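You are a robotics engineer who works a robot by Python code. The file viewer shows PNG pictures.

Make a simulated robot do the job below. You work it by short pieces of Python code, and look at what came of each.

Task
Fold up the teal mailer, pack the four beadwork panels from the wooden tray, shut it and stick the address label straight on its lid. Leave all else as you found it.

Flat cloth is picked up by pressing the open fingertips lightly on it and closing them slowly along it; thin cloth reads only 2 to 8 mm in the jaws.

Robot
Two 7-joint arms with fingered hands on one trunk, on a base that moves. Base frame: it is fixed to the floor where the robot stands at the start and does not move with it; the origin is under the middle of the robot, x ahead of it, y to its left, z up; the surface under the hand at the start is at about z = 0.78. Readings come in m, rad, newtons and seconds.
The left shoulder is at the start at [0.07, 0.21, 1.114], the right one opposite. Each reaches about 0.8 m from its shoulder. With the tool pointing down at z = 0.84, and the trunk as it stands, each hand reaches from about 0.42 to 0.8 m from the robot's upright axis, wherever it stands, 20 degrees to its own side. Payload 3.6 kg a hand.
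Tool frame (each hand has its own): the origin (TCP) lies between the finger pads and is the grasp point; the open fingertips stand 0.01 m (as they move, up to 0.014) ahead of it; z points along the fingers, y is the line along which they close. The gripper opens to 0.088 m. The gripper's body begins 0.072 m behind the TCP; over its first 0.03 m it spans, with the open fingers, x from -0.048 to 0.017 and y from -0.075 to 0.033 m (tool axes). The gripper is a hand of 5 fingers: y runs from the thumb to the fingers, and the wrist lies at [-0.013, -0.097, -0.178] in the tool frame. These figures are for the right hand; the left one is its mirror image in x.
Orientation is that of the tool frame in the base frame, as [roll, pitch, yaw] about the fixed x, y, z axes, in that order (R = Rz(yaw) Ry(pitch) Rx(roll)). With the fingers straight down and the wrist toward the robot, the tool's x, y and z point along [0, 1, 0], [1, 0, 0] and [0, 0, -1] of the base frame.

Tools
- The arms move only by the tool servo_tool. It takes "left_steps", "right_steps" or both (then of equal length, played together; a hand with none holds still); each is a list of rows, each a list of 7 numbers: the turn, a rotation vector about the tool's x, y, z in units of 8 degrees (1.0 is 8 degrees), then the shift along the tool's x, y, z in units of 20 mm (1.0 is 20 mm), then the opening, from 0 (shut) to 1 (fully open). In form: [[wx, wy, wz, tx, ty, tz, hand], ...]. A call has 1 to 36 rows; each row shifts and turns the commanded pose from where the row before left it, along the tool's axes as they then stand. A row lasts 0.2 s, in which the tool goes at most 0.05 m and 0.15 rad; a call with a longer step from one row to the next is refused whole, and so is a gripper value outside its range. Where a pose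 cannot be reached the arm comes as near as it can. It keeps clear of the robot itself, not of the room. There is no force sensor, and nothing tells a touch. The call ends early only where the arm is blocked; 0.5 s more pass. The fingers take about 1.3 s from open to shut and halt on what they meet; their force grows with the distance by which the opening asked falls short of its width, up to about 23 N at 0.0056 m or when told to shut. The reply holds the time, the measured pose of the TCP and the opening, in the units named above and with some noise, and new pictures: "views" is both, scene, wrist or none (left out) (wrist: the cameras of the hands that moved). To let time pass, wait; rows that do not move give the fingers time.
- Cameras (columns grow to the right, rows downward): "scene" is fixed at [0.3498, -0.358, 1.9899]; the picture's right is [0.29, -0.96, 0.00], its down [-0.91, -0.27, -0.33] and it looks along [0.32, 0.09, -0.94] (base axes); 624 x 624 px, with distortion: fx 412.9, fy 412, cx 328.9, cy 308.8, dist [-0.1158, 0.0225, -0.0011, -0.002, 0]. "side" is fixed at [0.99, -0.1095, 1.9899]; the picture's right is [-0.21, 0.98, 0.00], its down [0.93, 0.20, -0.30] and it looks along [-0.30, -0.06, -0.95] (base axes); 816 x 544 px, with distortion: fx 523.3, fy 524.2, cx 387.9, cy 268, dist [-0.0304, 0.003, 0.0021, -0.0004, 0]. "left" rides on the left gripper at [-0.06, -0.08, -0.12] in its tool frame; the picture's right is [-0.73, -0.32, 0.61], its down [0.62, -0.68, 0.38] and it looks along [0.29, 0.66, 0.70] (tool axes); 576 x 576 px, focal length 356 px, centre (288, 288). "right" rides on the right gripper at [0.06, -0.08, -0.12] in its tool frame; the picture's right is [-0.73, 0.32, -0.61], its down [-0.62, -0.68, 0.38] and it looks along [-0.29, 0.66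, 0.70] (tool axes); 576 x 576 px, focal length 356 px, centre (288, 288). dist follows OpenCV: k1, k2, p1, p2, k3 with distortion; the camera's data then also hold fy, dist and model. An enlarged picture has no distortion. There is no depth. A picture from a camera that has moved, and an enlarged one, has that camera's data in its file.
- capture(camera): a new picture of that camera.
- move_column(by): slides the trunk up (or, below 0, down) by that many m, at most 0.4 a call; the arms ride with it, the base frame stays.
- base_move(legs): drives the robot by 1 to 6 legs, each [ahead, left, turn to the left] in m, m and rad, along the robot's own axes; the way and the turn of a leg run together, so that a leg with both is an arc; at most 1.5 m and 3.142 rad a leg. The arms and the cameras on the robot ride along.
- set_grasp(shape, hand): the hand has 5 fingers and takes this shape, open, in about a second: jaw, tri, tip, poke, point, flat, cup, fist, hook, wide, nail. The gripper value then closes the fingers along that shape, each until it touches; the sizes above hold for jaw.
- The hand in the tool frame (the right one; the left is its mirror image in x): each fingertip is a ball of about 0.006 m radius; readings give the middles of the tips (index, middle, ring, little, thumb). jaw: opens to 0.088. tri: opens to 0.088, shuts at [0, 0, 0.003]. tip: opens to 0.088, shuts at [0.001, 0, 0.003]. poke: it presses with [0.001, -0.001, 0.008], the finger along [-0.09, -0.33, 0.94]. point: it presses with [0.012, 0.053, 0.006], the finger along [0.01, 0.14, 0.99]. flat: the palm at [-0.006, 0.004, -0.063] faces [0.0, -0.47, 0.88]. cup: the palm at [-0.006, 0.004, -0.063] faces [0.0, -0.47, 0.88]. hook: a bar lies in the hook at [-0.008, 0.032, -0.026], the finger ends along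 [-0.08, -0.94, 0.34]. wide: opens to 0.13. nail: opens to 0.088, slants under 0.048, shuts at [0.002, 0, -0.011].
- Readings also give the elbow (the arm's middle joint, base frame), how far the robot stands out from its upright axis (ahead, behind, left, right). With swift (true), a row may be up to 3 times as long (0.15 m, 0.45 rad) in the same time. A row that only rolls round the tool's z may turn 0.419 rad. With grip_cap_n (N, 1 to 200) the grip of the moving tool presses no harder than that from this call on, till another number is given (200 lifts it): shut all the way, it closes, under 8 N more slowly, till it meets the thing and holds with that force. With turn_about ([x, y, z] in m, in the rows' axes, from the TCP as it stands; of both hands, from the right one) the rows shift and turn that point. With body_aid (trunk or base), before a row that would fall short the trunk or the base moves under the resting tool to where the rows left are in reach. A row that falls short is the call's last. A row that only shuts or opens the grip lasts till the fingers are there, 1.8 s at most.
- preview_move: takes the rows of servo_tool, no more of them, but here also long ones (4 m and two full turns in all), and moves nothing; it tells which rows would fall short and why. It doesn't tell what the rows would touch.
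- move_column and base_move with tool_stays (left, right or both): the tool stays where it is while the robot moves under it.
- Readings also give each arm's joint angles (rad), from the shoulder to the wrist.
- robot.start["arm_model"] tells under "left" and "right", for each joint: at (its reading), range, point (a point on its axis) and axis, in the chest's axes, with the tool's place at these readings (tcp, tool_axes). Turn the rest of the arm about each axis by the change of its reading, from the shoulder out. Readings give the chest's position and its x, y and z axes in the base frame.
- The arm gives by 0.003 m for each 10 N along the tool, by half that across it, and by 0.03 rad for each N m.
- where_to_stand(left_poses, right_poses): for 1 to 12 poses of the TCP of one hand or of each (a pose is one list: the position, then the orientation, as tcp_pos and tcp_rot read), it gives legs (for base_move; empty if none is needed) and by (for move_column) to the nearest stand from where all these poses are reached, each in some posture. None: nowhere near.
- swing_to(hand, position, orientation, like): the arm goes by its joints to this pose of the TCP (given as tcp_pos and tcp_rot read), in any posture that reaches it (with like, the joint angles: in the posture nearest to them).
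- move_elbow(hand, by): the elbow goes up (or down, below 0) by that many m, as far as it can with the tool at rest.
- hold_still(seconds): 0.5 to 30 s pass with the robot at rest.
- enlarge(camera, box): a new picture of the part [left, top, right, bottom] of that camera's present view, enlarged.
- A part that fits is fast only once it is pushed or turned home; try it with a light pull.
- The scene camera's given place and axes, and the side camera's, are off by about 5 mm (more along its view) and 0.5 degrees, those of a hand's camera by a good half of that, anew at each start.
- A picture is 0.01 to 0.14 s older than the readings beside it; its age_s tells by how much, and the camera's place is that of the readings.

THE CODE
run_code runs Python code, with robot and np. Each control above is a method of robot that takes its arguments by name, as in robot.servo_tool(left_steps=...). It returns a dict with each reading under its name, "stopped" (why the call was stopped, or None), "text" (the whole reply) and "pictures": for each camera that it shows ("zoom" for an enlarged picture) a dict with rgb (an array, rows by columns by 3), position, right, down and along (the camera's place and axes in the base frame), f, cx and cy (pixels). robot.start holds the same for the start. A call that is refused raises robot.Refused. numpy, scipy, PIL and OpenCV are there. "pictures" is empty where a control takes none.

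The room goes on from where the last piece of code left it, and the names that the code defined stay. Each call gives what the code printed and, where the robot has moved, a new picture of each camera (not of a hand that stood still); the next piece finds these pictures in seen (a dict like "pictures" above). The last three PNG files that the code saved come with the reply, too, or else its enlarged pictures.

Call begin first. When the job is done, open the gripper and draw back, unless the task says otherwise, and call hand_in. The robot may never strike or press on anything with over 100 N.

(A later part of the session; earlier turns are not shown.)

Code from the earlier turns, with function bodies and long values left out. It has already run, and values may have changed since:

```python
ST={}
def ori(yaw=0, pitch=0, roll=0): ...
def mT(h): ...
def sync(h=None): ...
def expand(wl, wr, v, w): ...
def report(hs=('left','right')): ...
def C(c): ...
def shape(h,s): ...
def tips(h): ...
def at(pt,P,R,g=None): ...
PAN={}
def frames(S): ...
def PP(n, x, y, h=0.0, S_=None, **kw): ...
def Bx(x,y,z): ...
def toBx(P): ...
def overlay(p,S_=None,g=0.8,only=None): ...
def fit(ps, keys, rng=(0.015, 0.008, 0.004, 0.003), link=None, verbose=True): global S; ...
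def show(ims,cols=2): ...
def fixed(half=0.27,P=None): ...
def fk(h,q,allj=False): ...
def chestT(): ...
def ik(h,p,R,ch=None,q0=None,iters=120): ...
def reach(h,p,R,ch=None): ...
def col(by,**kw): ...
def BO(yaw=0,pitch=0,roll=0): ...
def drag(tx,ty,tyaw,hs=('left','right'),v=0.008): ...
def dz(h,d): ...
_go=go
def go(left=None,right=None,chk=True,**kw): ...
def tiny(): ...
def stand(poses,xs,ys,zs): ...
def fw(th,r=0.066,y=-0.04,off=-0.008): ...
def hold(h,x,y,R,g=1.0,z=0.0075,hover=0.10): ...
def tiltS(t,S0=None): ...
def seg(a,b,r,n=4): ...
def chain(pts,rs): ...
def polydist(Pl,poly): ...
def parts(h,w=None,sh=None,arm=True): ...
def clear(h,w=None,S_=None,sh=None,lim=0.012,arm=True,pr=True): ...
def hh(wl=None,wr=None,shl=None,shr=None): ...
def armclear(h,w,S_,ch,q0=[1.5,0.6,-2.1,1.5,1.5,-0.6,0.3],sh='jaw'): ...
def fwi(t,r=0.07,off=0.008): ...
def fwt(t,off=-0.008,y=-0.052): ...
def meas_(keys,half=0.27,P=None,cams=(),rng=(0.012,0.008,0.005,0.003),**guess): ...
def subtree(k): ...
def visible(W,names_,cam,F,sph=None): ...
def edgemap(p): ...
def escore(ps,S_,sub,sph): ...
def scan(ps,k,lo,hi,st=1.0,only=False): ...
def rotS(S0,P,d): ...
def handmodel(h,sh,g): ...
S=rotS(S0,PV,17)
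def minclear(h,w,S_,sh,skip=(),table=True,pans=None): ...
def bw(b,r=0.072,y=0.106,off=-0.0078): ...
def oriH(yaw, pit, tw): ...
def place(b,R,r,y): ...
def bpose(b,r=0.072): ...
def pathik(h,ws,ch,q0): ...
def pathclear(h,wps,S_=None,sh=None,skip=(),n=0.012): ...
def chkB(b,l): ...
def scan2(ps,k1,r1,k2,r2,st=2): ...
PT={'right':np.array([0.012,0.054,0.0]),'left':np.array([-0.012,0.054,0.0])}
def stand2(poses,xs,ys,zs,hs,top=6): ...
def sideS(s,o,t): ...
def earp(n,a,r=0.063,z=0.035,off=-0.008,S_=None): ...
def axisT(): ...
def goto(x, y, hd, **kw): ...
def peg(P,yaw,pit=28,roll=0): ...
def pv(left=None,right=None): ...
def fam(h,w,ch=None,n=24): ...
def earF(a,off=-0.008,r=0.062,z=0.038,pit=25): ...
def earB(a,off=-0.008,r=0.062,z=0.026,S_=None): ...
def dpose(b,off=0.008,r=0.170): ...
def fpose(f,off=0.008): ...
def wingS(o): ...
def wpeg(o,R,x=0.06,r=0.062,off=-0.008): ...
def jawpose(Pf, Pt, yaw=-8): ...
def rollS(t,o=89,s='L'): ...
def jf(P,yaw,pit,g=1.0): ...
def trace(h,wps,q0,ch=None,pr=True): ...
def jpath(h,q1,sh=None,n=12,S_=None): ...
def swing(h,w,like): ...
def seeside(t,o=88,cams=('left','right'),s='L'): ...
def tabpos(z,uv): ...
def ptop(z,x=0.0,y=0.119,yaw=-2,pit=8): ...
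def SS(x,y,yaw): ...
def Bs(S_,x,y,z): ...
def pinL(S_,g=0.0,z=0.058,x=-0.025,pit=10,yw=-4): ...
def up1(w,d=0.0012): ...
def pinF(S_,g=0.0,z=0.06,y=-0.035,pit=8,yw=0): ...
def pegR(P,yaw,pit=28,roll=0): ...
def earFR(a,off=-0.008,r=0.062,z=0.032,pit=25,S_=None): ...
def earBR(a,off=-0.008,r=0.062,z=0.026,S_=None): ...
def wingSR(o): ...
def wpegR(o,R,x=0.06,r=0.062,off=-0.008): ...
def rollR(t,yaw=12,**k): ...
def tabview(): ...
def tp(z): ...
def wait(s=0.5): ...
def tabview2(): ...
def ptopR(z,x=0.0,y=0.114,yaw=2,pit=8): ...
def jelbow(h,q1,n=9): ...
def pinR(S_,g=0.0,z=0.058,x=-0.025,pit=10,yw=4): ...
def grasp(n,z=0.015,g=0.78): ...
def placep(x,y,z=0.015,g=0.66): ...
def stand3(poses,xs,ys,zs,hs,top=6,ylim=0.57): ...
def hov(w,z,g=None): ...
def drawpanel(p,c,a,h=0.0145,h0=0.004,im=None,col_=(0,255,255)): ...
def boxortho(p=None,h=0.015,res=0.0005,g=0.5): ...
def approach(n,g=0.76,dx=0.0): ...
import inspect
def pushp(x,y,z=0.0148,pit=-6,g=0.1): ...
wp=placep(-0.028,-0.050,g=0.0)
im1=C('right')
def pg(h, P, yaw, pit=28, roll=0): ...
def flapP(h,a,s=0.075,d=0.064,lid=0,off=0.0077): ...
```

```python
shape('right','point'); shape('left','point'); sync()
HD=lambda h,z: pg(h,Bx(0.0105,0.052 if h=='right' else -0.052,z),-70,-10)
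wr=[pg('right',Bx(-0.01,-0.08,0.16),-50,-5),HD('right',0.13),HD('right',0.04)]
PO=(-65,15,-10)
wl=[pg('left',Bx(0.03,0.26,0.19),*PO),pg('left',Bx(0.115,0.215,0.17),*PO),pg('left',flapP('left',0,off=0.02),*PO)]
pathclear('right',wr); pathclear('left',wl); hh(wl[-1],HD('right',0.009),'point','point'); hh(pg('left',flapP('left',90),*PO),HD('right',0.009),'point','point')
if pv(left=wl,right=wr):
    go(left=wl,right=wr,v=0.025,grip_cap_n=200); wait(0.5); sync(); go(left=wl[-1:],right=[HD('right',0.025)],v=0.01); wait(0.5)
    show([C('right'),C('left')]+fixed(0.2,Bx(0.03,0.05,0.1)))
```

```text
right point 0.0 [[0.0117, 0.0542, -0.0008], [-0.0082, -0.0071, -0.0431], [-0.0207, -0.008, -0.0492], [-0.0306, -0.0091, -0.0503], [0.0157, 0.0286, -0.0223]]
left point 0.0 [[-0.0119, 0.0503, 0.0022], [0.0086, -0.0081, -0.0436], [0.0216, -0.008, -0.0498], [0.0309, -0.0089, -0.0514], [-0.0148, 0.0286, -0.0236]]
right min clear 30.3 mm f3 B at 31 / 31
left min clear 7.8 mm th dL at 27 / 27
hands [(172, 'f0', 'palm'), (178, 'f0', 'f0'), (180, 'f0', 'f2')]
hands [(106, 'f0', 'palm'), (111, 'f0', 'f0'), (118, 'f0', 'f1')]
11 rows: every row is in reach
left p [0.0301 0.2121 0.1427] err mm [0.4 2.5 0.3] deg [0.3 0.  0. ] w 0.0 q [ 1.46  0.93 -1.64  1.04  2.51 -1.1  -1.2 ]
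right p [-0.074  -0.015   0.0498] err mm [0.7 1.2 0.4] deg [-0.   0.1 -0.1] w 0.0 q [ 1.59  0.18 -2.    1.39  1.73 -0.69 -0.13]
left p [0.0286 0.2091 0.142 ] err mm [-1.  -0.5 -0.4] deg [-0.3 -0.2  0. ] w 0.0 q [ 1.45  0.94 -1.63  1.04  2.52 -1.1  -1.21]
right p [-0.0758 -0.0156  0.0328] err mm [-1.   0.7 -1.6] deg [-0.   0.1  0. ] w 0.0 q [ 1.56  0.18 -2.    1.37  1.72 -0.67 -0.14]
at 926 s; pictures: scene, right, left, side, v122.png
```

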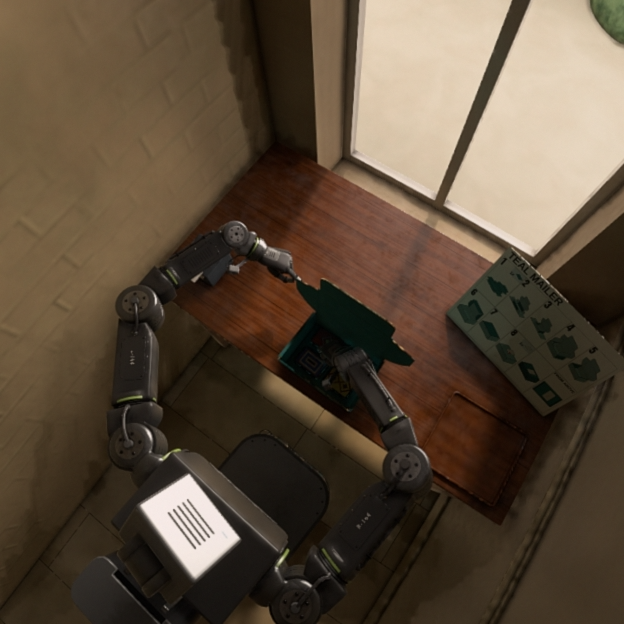

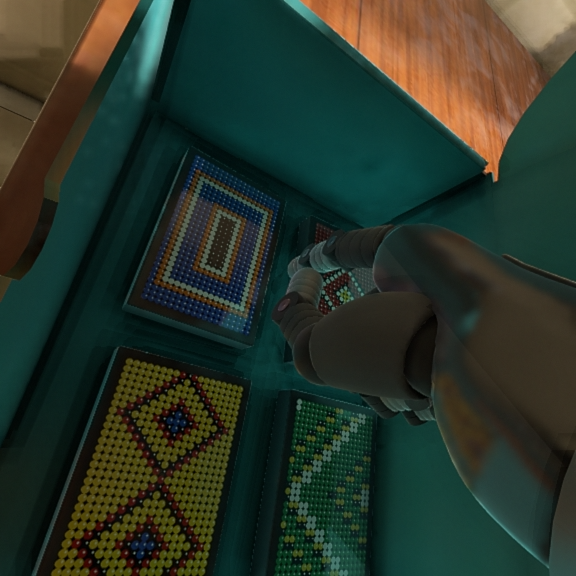

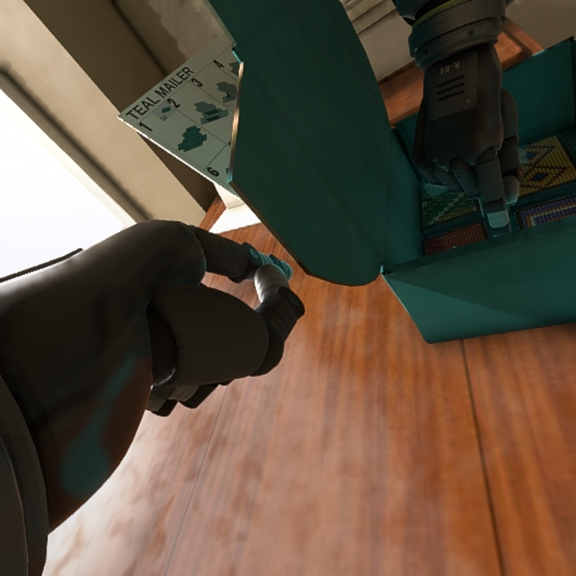

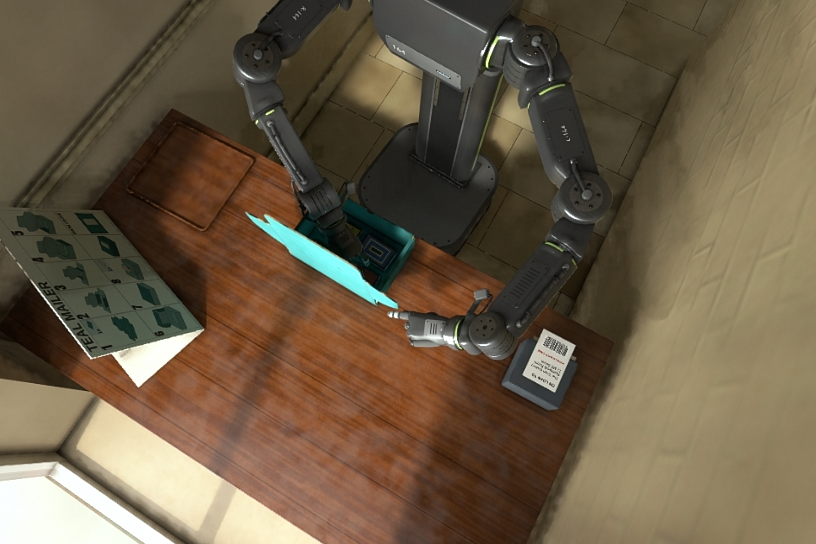

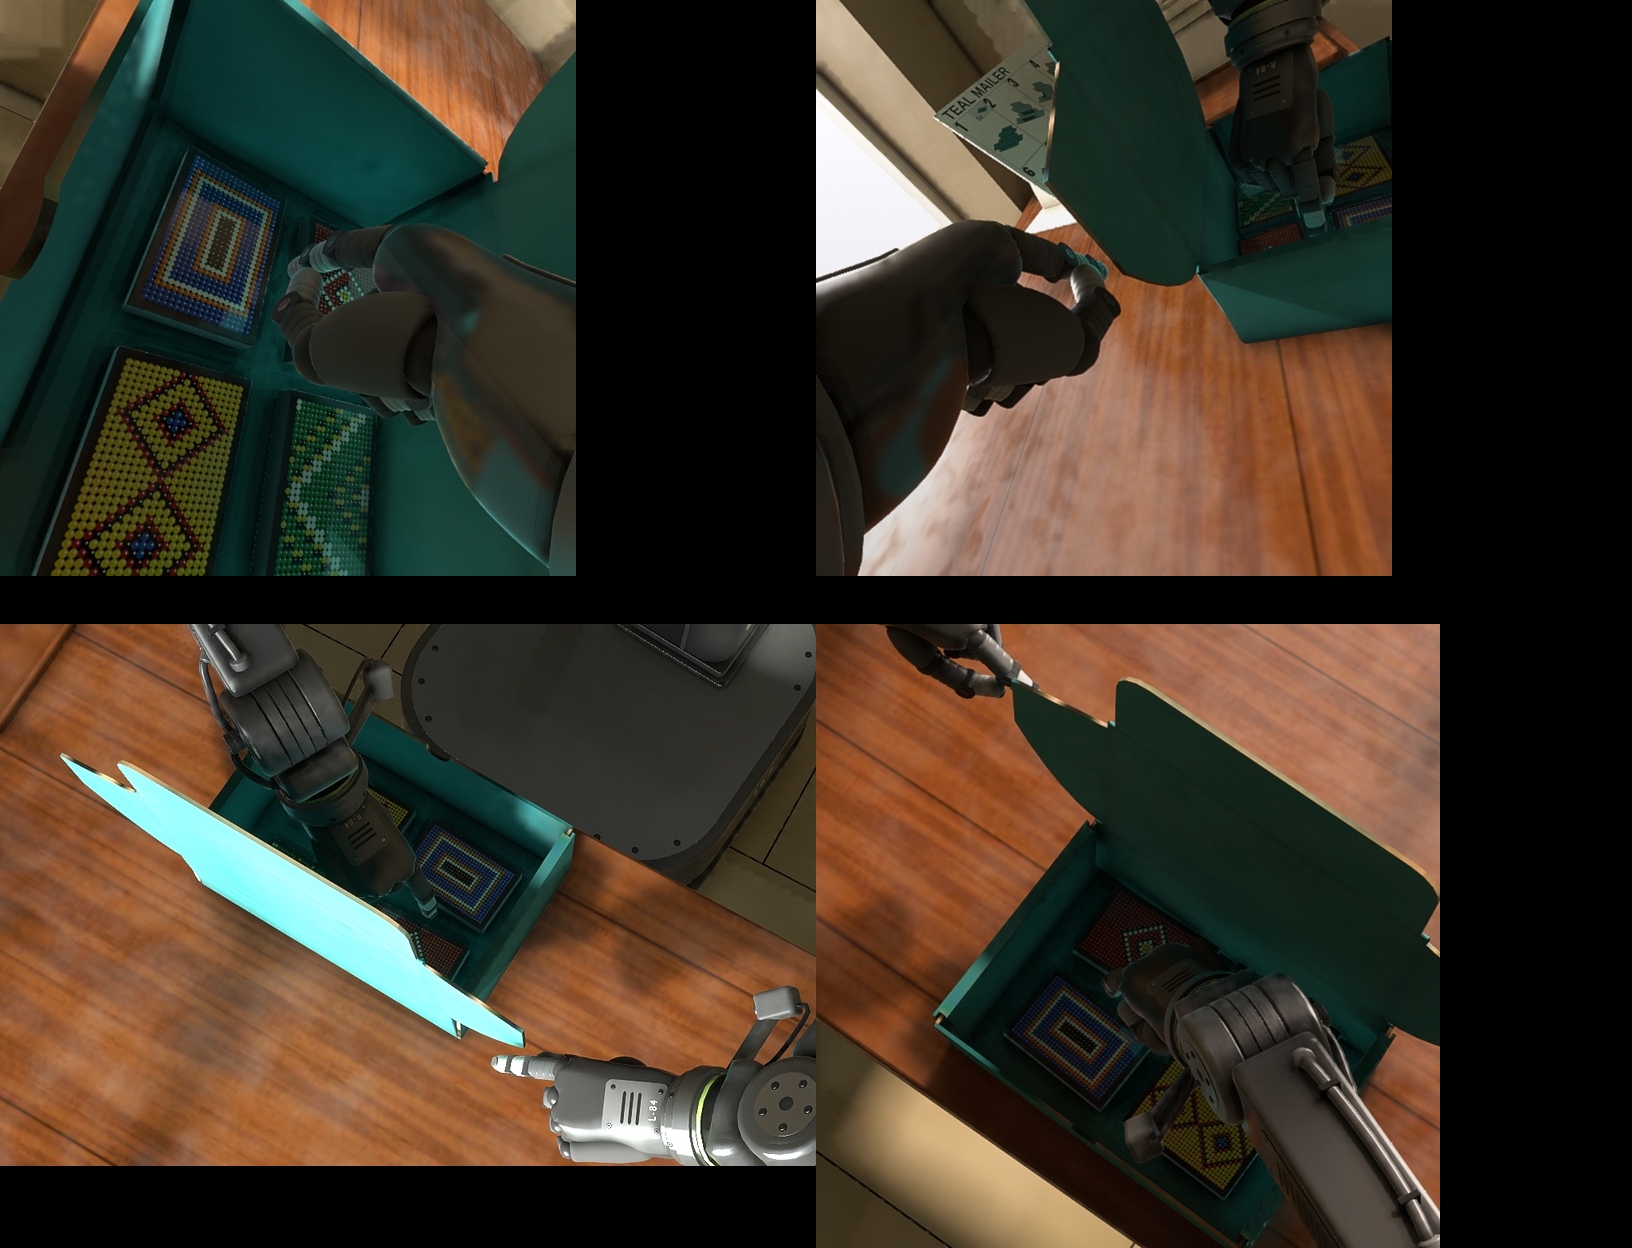

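```python
go(right=[HD('right',0.0095)],v=0.008); wait(0.5); go(right=[HD('right',0.002)],v=0.004); wait(0.5); report(['right']); print(toBx(tips('right')[0]))
go(left=[pg('left',flapP('left',a,lid=l),*PO) for a,l in [(0,0),(12,2),(24,4),(36,5)]],v=0.01); wait(0.5)
ps=fixed(0.22,Bx(0.03,0.03,0.12))+[C('left')]
scan(ps,'lid',-3,35,only=True); scan(ps,'dL',0,70); scan(ps,'lid',-3,35)
show([overlay(p) for p in ps])
```

```text
right p [-0.0757 -0.0163  0.019 ] err mm [-0.9 -0.   0.1] deg [ 0.   0.1 -0. ] w 0.0 q [ 1.52  0.17 -2.01  1.34  1.7  -0.66 -0.15]
right p [-0.0737 -0.0167  0.0158] err mm [ 1.  -0.5  4.4] deg [ 1.  -0.5  0. ] w 0.0807 q [ 1.51  0.17 -2.    1.33  1.7  -0.64 -0.16]
right p [-0.0734 -0.0168  0.0154] err mm [ 1.4 -0.6  4. ] deg [ 1.3 -0.4 -0. ] w 0.0 q [ 1.51  0.17 -2.    1.33  1.7  -0.64 -0.17]
[0.0116 0.0495 0.0079]
left p [-0.0292  0.2033  0.1427] err mm [-0.7 -1.  -0.7] deg [-0.2 -0.1  0.2] w 0.0805 q [ 1.44  1.14 -1.62  1.41  2.45 -0.96 -1.1 ]
lid=31.0(0.11/0.07) dL=29.0(0.09/0.07) lid=14.0(0.13/0.08)
at 931 s; pictures: scene, right, left, side, v123.png
```

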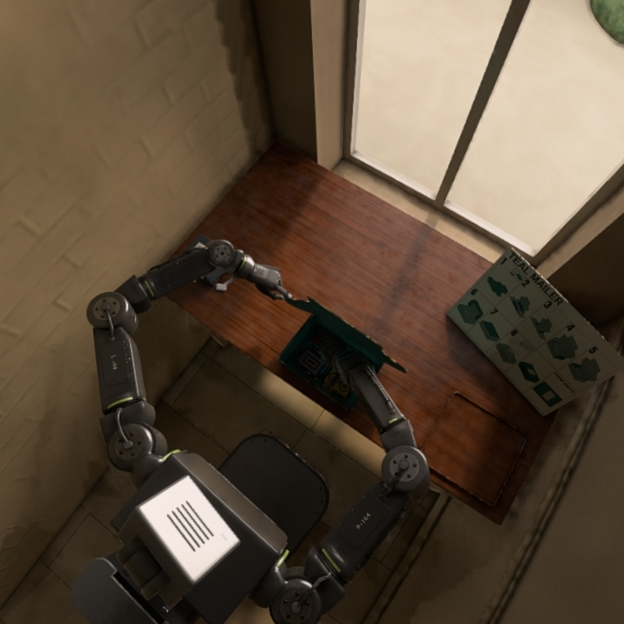

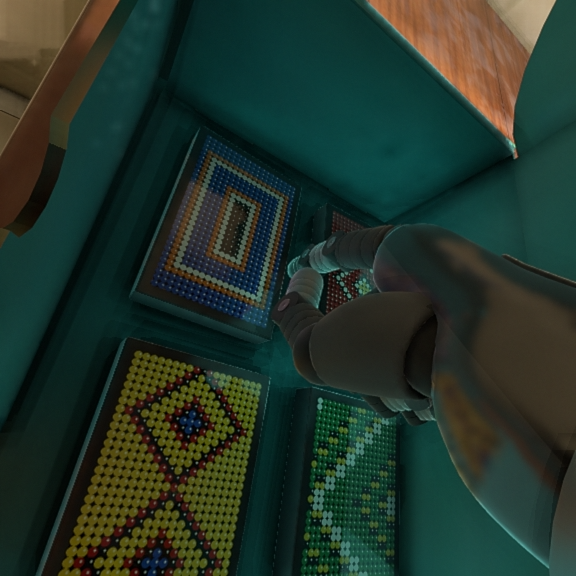

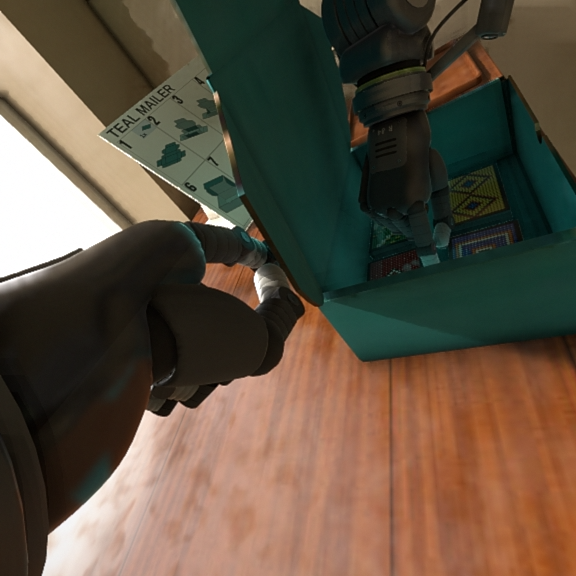

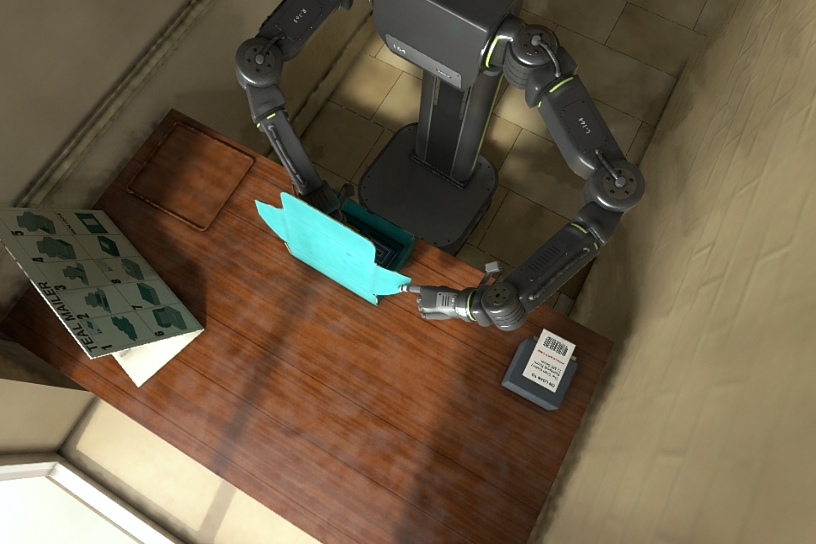

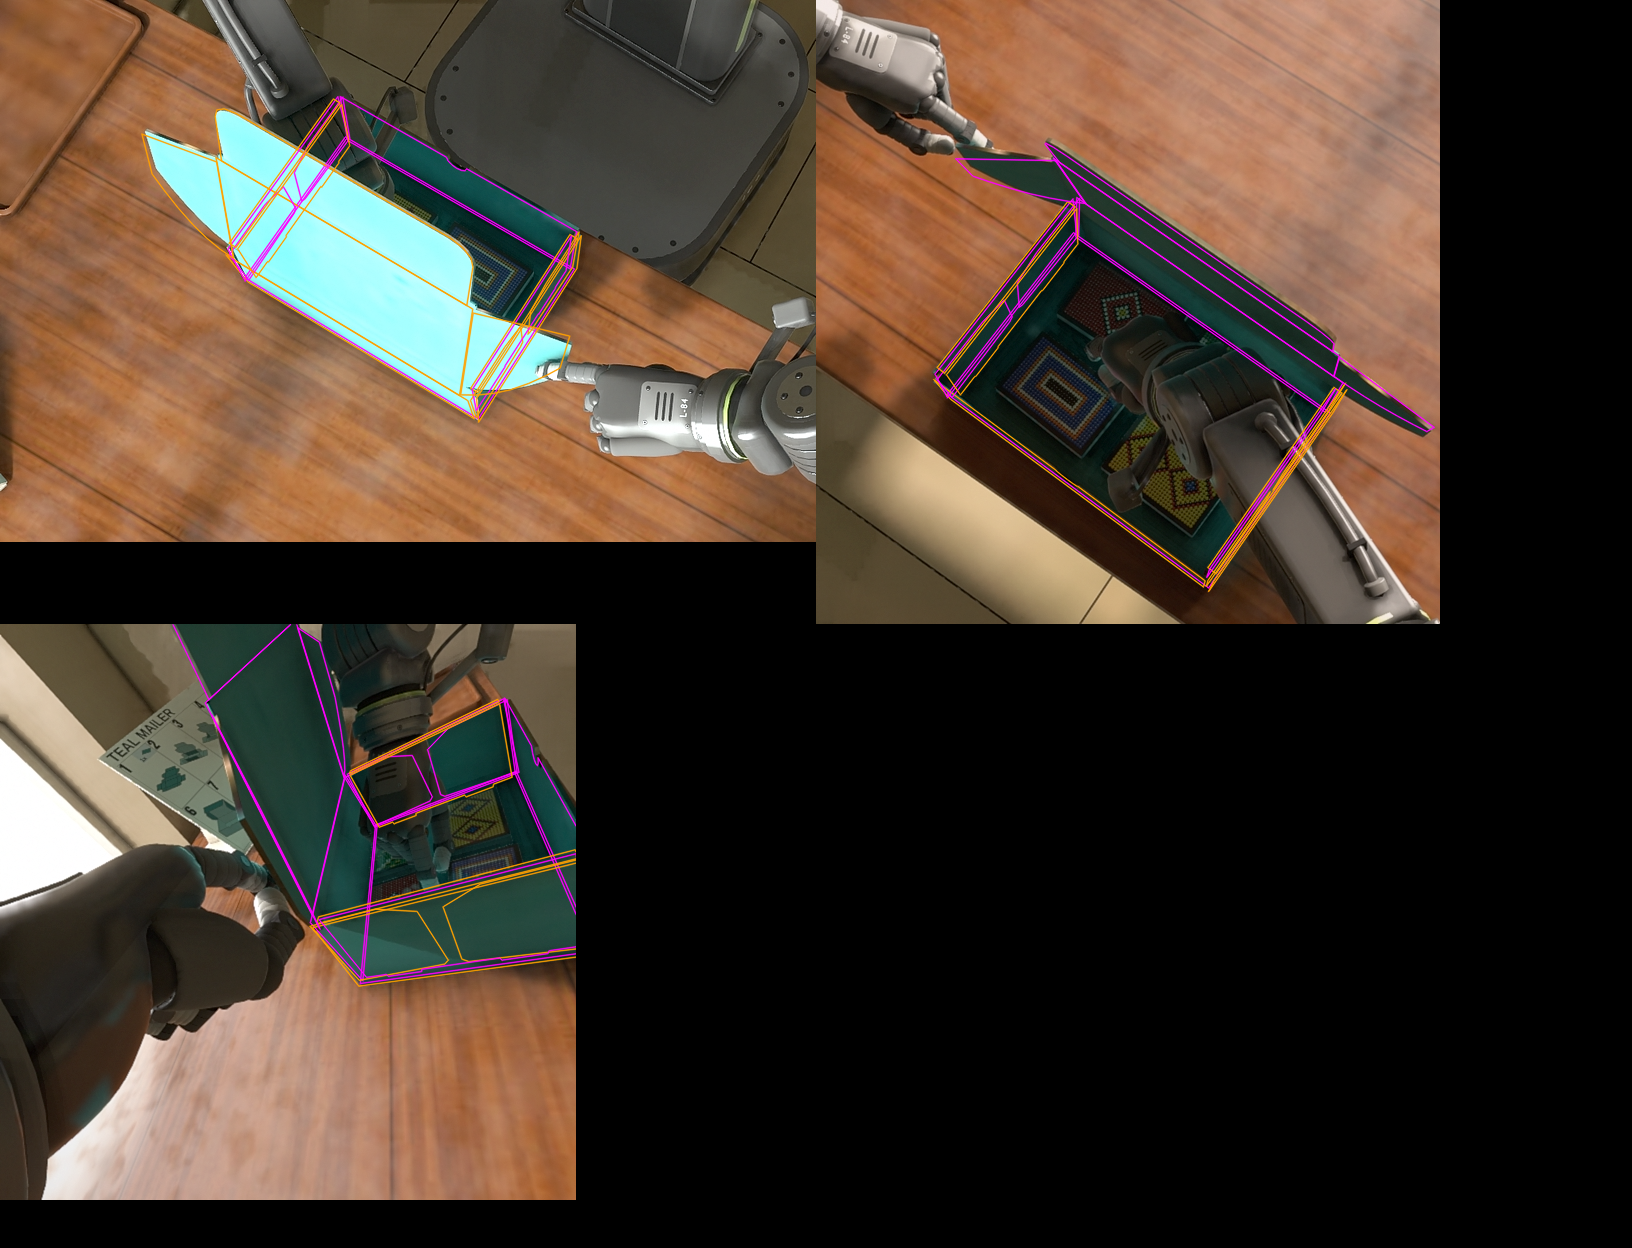

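```python
fit(ps,['B','lid','dL'],rng=(0.008,0.005,0.003))
R_,t_=frames(S)['dL']; print('tip in flap',(tips('left')[0]-t_)@R_)
go(left=[pg('left',flapP('left',a,lid=l,d=0.063),*PO) for a,l in [(35,S['lid']),(48,S['lid']),(60,S['lid']-2),(72,S['lid']-4)]],v=0.01); wait(0.5)
ps=fixed(0.2,Bx(0.03,0.03,0.12))+[C('left')]
scan(ps,'lid',-3,25); scan(ps,'dL',45,100);  fit(ps,['B','lid','dL'],rng=(0.005,0.003))
R_,t_=frames(S)['dL']; print('tip in flap',(tips('left')[0]-t_)@R_)
show([overlay(p) for p in ps])
```

```text
{'B': 90.6, 'lid': 7.8, 'dL': 20.7} n 722 med mm 1.22
tip in flap [ 0.2423  0.1713 -0.0049]
left p [-0.0691  0.1745  0.1403] err mm [-2.3 -1.7  0.8] deg [-0.2 -0.   0.1] w 0.0808 q [ 1.46  1.23 -1.68  1.65  2.39 -0.82 -1.  ]
lid=8.0(0.19/0.09) dL=72.0(0.30/0.18) {'B': 90.7, 'lid': 8.0, 'dL': 69.1} n 737 med mm 1.16
tip in flap [ 0.2459  0.1716 -0.0059]
at 934 s; pictures: scene, right, left, side, v124.png
```

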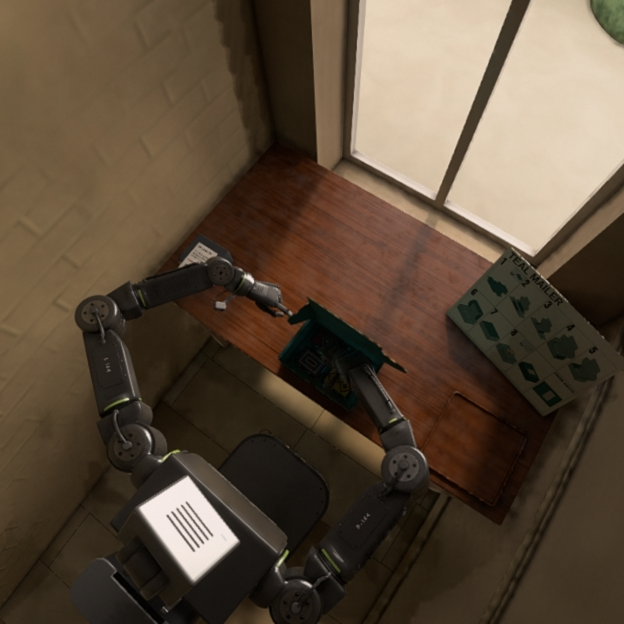

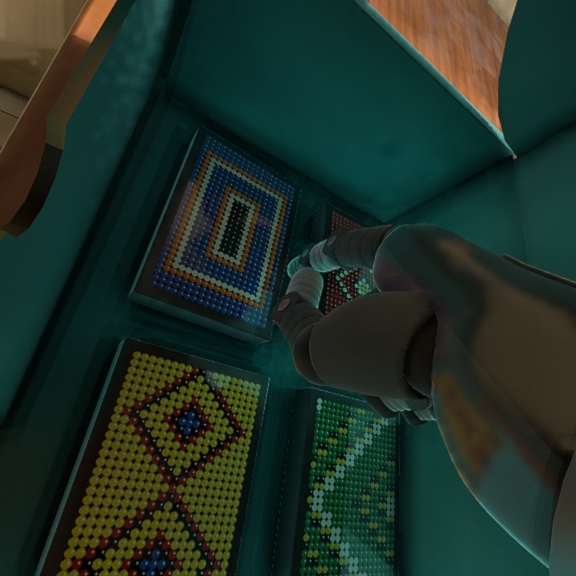

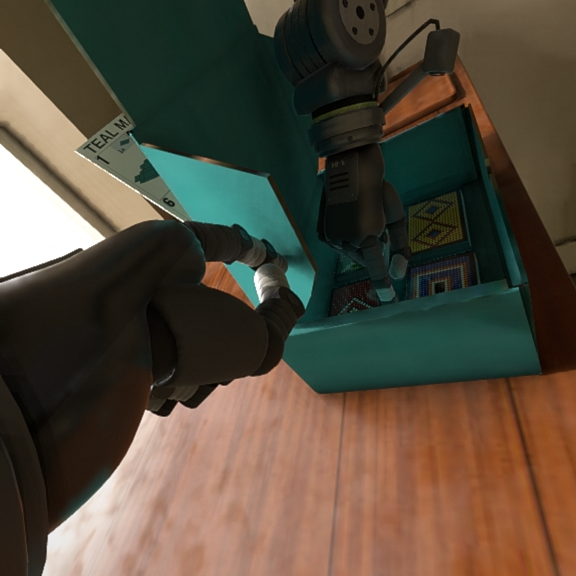

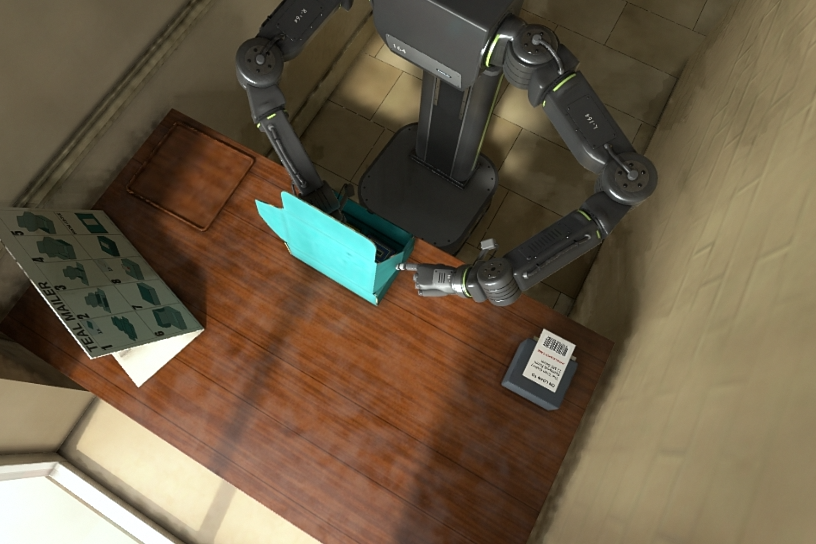

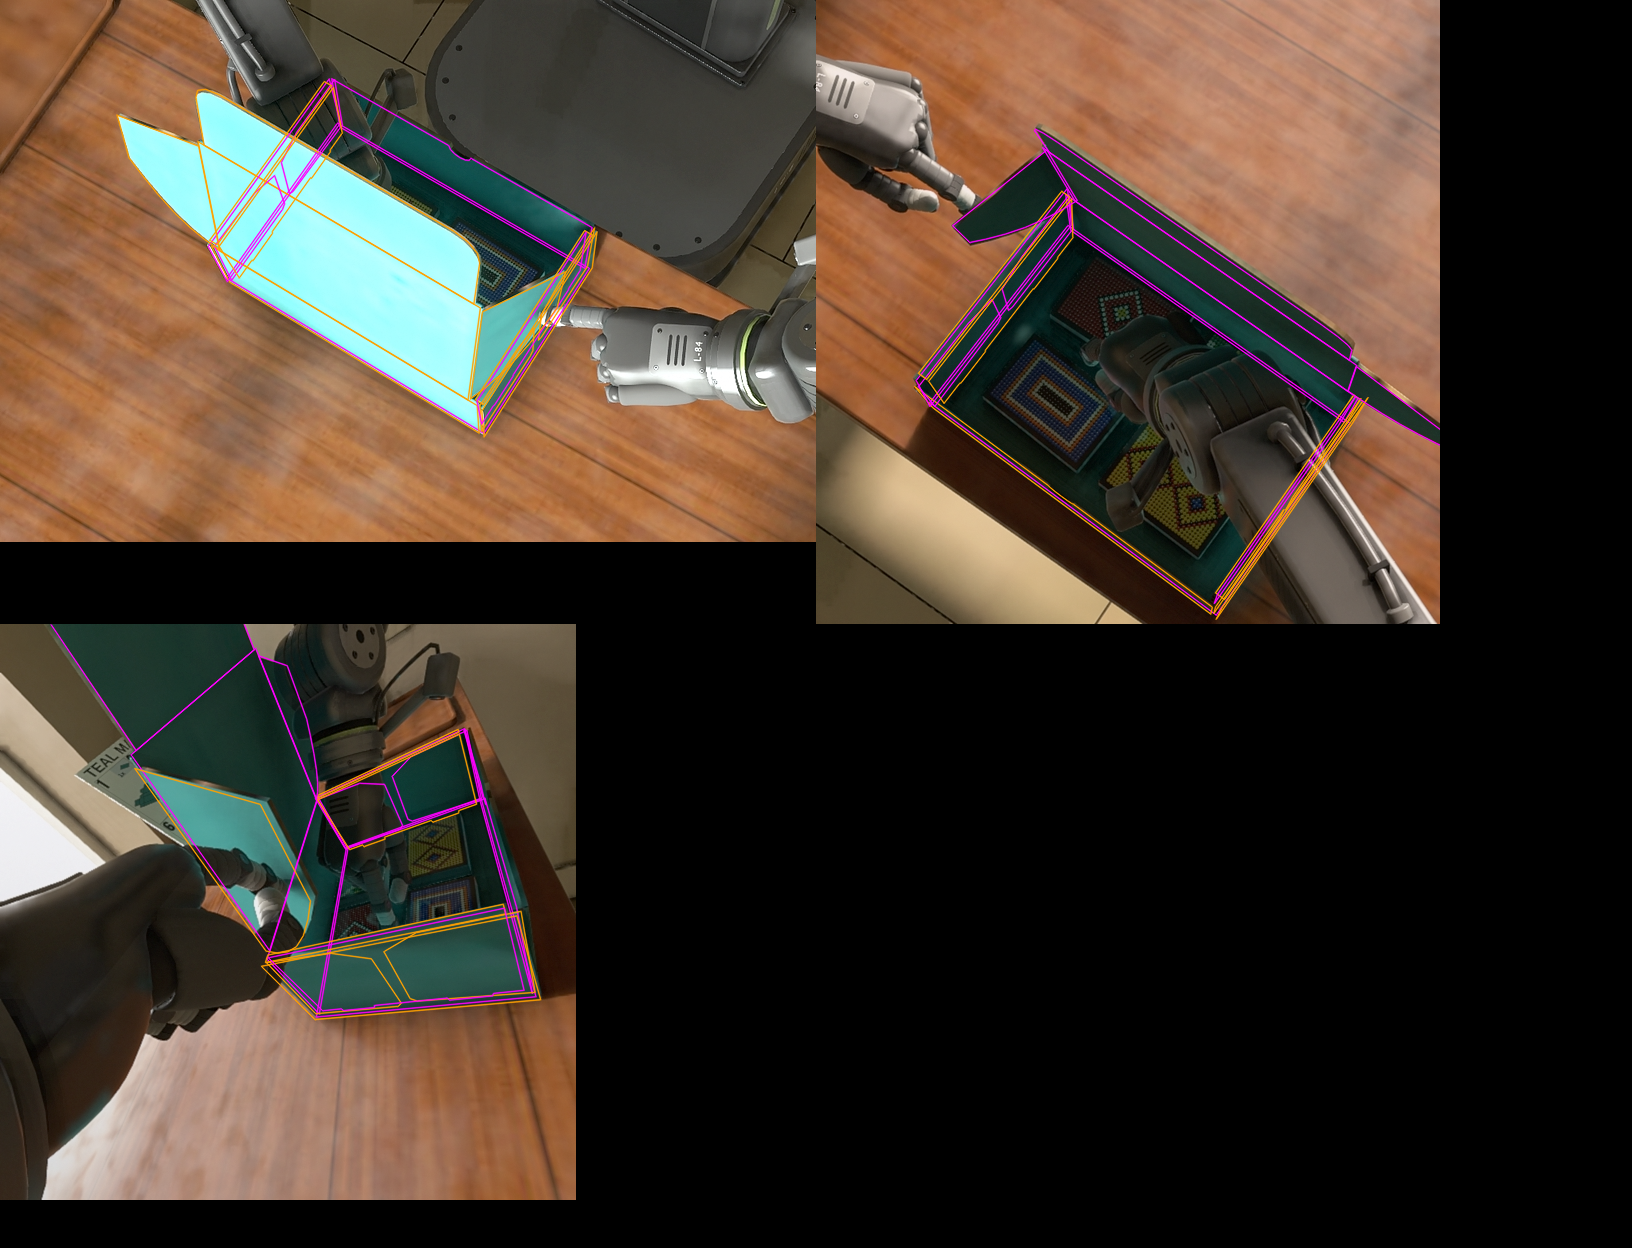

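```python
go(left=[pg('left',flapP('left',a,lid=l,s=0.079,d=0.060,off=0.007),*PO) for a,l in [(80,6),(93,4)]],v=0.01); wait(0.6)
ps=fixed(0.2,Bx(0.03,0.03,0.12))+[C('left')]
scan(ps,'lid',-3,25); scan(ps,'dL',75,105);  fit(ps,['B','lid','dL'],rng=(0.005,0.003))
im0=overlay(ps[1])
go(left=[pg('left',flapP('left',a,lid=l,s=0.079,d=0.060,off=o),*PO) for a,l,o in [(75,2,0.008),(58,0,0.010),(48,0,0.02)]]+[pg('left',Bx(0.05,0.215,0.17),*PO)],v=0.015); wait(0.5)
go(right=[HD('right',0.014)],v=0.004); go(right=[HD('right',0.12),pg('right',Bx(-0.03,-0.05,0.16),-50,-5),pg('right',Bx(-0.04,-0.22,0.19),*PO)],v=0.025); wait(0.5)
ps=fixed(0.2,Bx(0.03,0.03,0.12))+[C('left')]
scan(ps,'lid',-8,15); scan(ps,'dL',35,85);  fit(ps,['x','y','yaw','B','lid','dL'],rng=(0.008,0.005,0.003))
show([im0]+[overlay(p) for p in ps])
```

```text
left p [-0.0726  0.152   0.1427] err mm [-1.3 -1.4 -0.2] deg [-0.3 -0.2  0.1] w 0.0808 q [ 1.47  1.21 -1.68  1.71  2.34 -0.77 -0.92]
lid=6.0(0.15/0.09) dL=94.0(0.29/0.18) {'B': 91.1, 'lid': 5.1, 'dL': 95.8} n 706 med mm 1.21
left p [-0.0311  0.2485  0.1555] err mm [ 0.2 -2.1  1.3] deg [-0.3 -0.2 -0.1] w 0.0808 q [ 1.41  1.18 -1.57  1.32  2.47 -1.08 -1.18]
right p [-0.0749 -0.0167  0.0228] err mm [-0.1 -0.5 -0.6] deg [-0.  -0.1  0.1] w 0.0 q [ 1.52  0.17 -2.    1.34  1.69 -0.66 -0.15]
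right p [-0.1422 -0.2832  0.1733] err mm [ 0.3 -0.3 -0.9] deg [ 0.1 -0.4  0.2] w 0.0 q [ 1.59  1.23 -1.77  1.83  2.35 -0.8  -0.92]
lid=1.0(0.19/0.08) dL=61.0(0.34/0.21) {'x': -0.079, 'y': -0.0142, 'yaw': -2.3, 'B': 89.8, 'lid': 2.9, 'dL': 59.0} n 994 med mm 1.13
at 945 s; pictures: scene, right, left, side, v125.png
```

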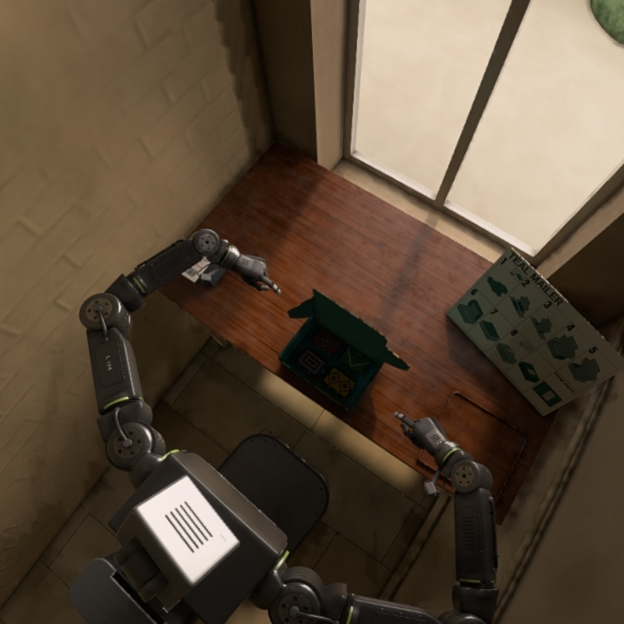

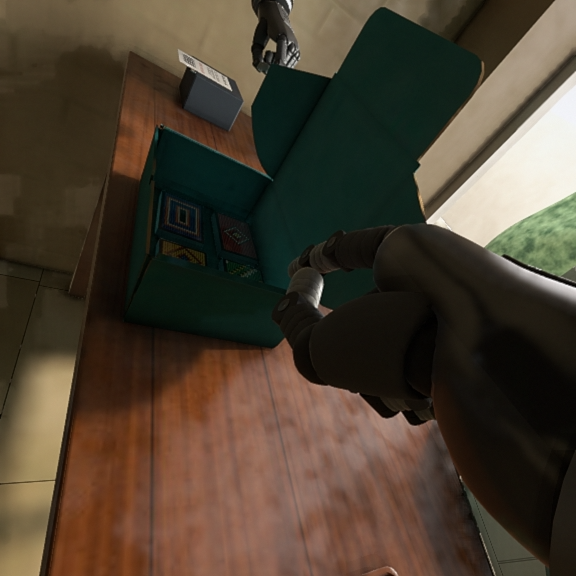

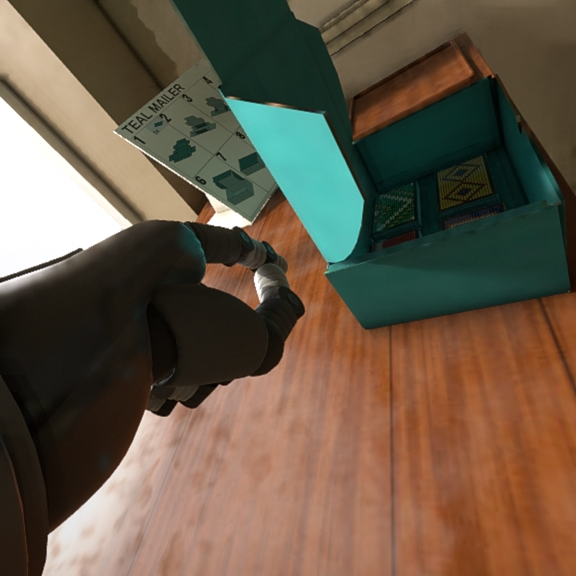

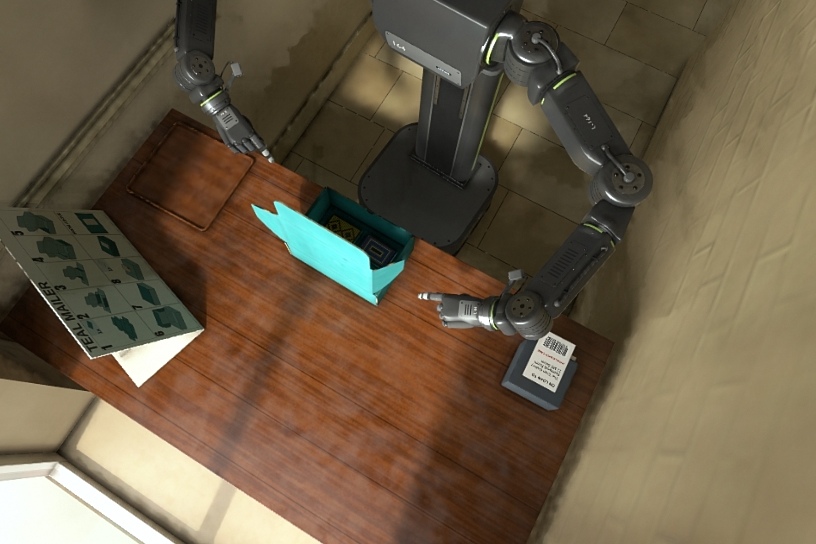

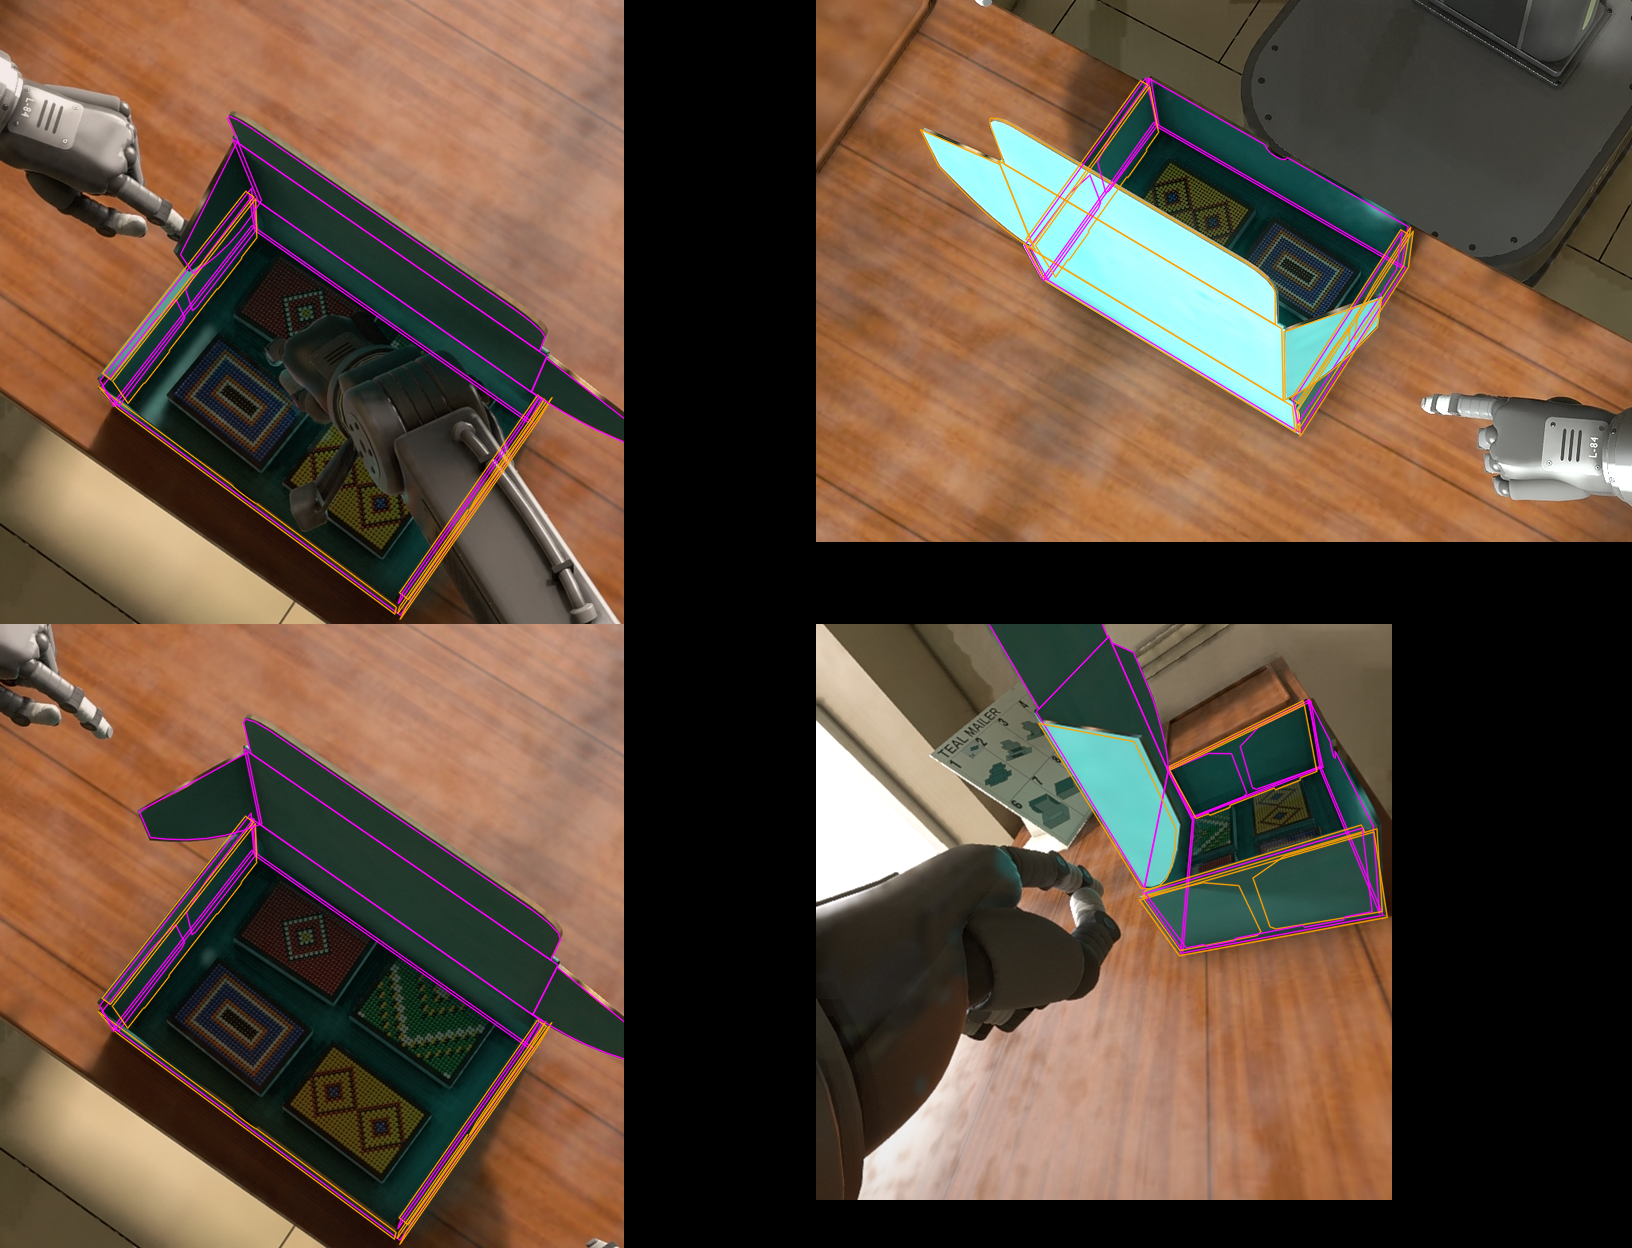

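```python
HD=lambda h,z: pg(h,Bx(0.0105,0.052 if h=='right' else -0.052,z),-58,-10)
wl=[pg('left',Bx(-0.06,0.20,0.19),*PO),pg('left',Bx(-0.05,0.06,0.17),-50,-5),HD('left',0.13),HD('left',0.04)]
wr=[pg('right',Bx(0.03,-0.24,0.19),*PO),pg('right',Bx(0.10,-0.225,0.175),*PO),pg('right',Bx(0.105,-0.20,0.165),*PO),pg('right',flapP('right',0,off=0.02,lid=S['lid']),*PO)]
pathclear('right',wr); pathclear('left',wl)
for w_ in wl+[HD('left',0.009)]: clear('left',w_,S,'point',0.04)
print(trace('right',wr,ST['right_joint angles'])[-1][3])
if pv(left=wl,right=wr):
    go(left=wl,right=wr,v=0.025); wait(0.5); sync(); go(right=wr[-1:],left=[HD('left',0.025)],v=0.01); wait(0.5)
    show([C('right'),C('left')]+fixed(0.2,Bx(0.03,-0.05,0.1)))
```

```text
right min clear 8.8 mm th dR at 20 / 20
left min clear 26.2 mm palm lid at 34 / 42
left 
left 
left palm/lid:26 f3/lid:29 f2/lid:38
left palm/lid:30 f0/base:31 f3/lid:33 f3/B:34
left f0/base:0 f0/table:3 th/base:23 f1/base:29 f2/base:32 palm/B:32 palm/lid:32 f3/B:34 f3/base:35 f3/lid:35
0 [ 1.35  1.03 -1.42  1.46  2.29 -1.02 -0.95] e 0.000 m 0.40 [-0.39 -0.51  0.34]
1 [ 1.29  0.75 -1.26  1.05  2.19 -1.16 -1.03] e 0.000 m 0.25 [-0.33 -0.46  0.31]
2 [ 1.24  0.7  -1.2   1.05  2.12 -1.14 -0.99] e 0.000 m 0.28 [-0.32 -0.45  0.3 ]
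3 [ 1.2   0.69 -1.17  1.14  2.06 -1.09 -0.91] e 0.000 m 0.32 [-0.32 -0.45  0.29]
[-0.3205 -0.4457  0.2906]
12 rows: every row is in reach
left p [-0.0863 -0.0157  0.0484] err mm [ 0.2 -1.3 -1. ] deg [-0.2  0.3 -0.1] w 0.0808 q [ 1.36  0.63 -1.7   1.73  1.26 -0.88  0.22]
right p [-0.0045 -0.2459  0.1458] err mm [-1.1 -0.7  0.8] deg [ 0.1 -0.4  0.2] w 0.0 q [ 1.44  0.74 -1.63  1.18  2.42 -0.92 -1.05]
left p [-0.0875 -0.0157  0.0335] err mm [-1.1 -1.3 -0.9] deg [ 0.1 -0.2 -0.3] w 0.0808 q [ 1.33  0.62 -1.71  1.71  1.23 -0.86  0.22]
right p [-0.004  -0.2444  0.1437] err mm [-0.5  0.8 -1.3] deg [-0.1  0.   0.1] w 0.0 q [ 1.44  0.73 -1.63  1.16  2.41 -0.93 -1.04]
at 952 s; pictures: scene, right, left, side, v126.png
```

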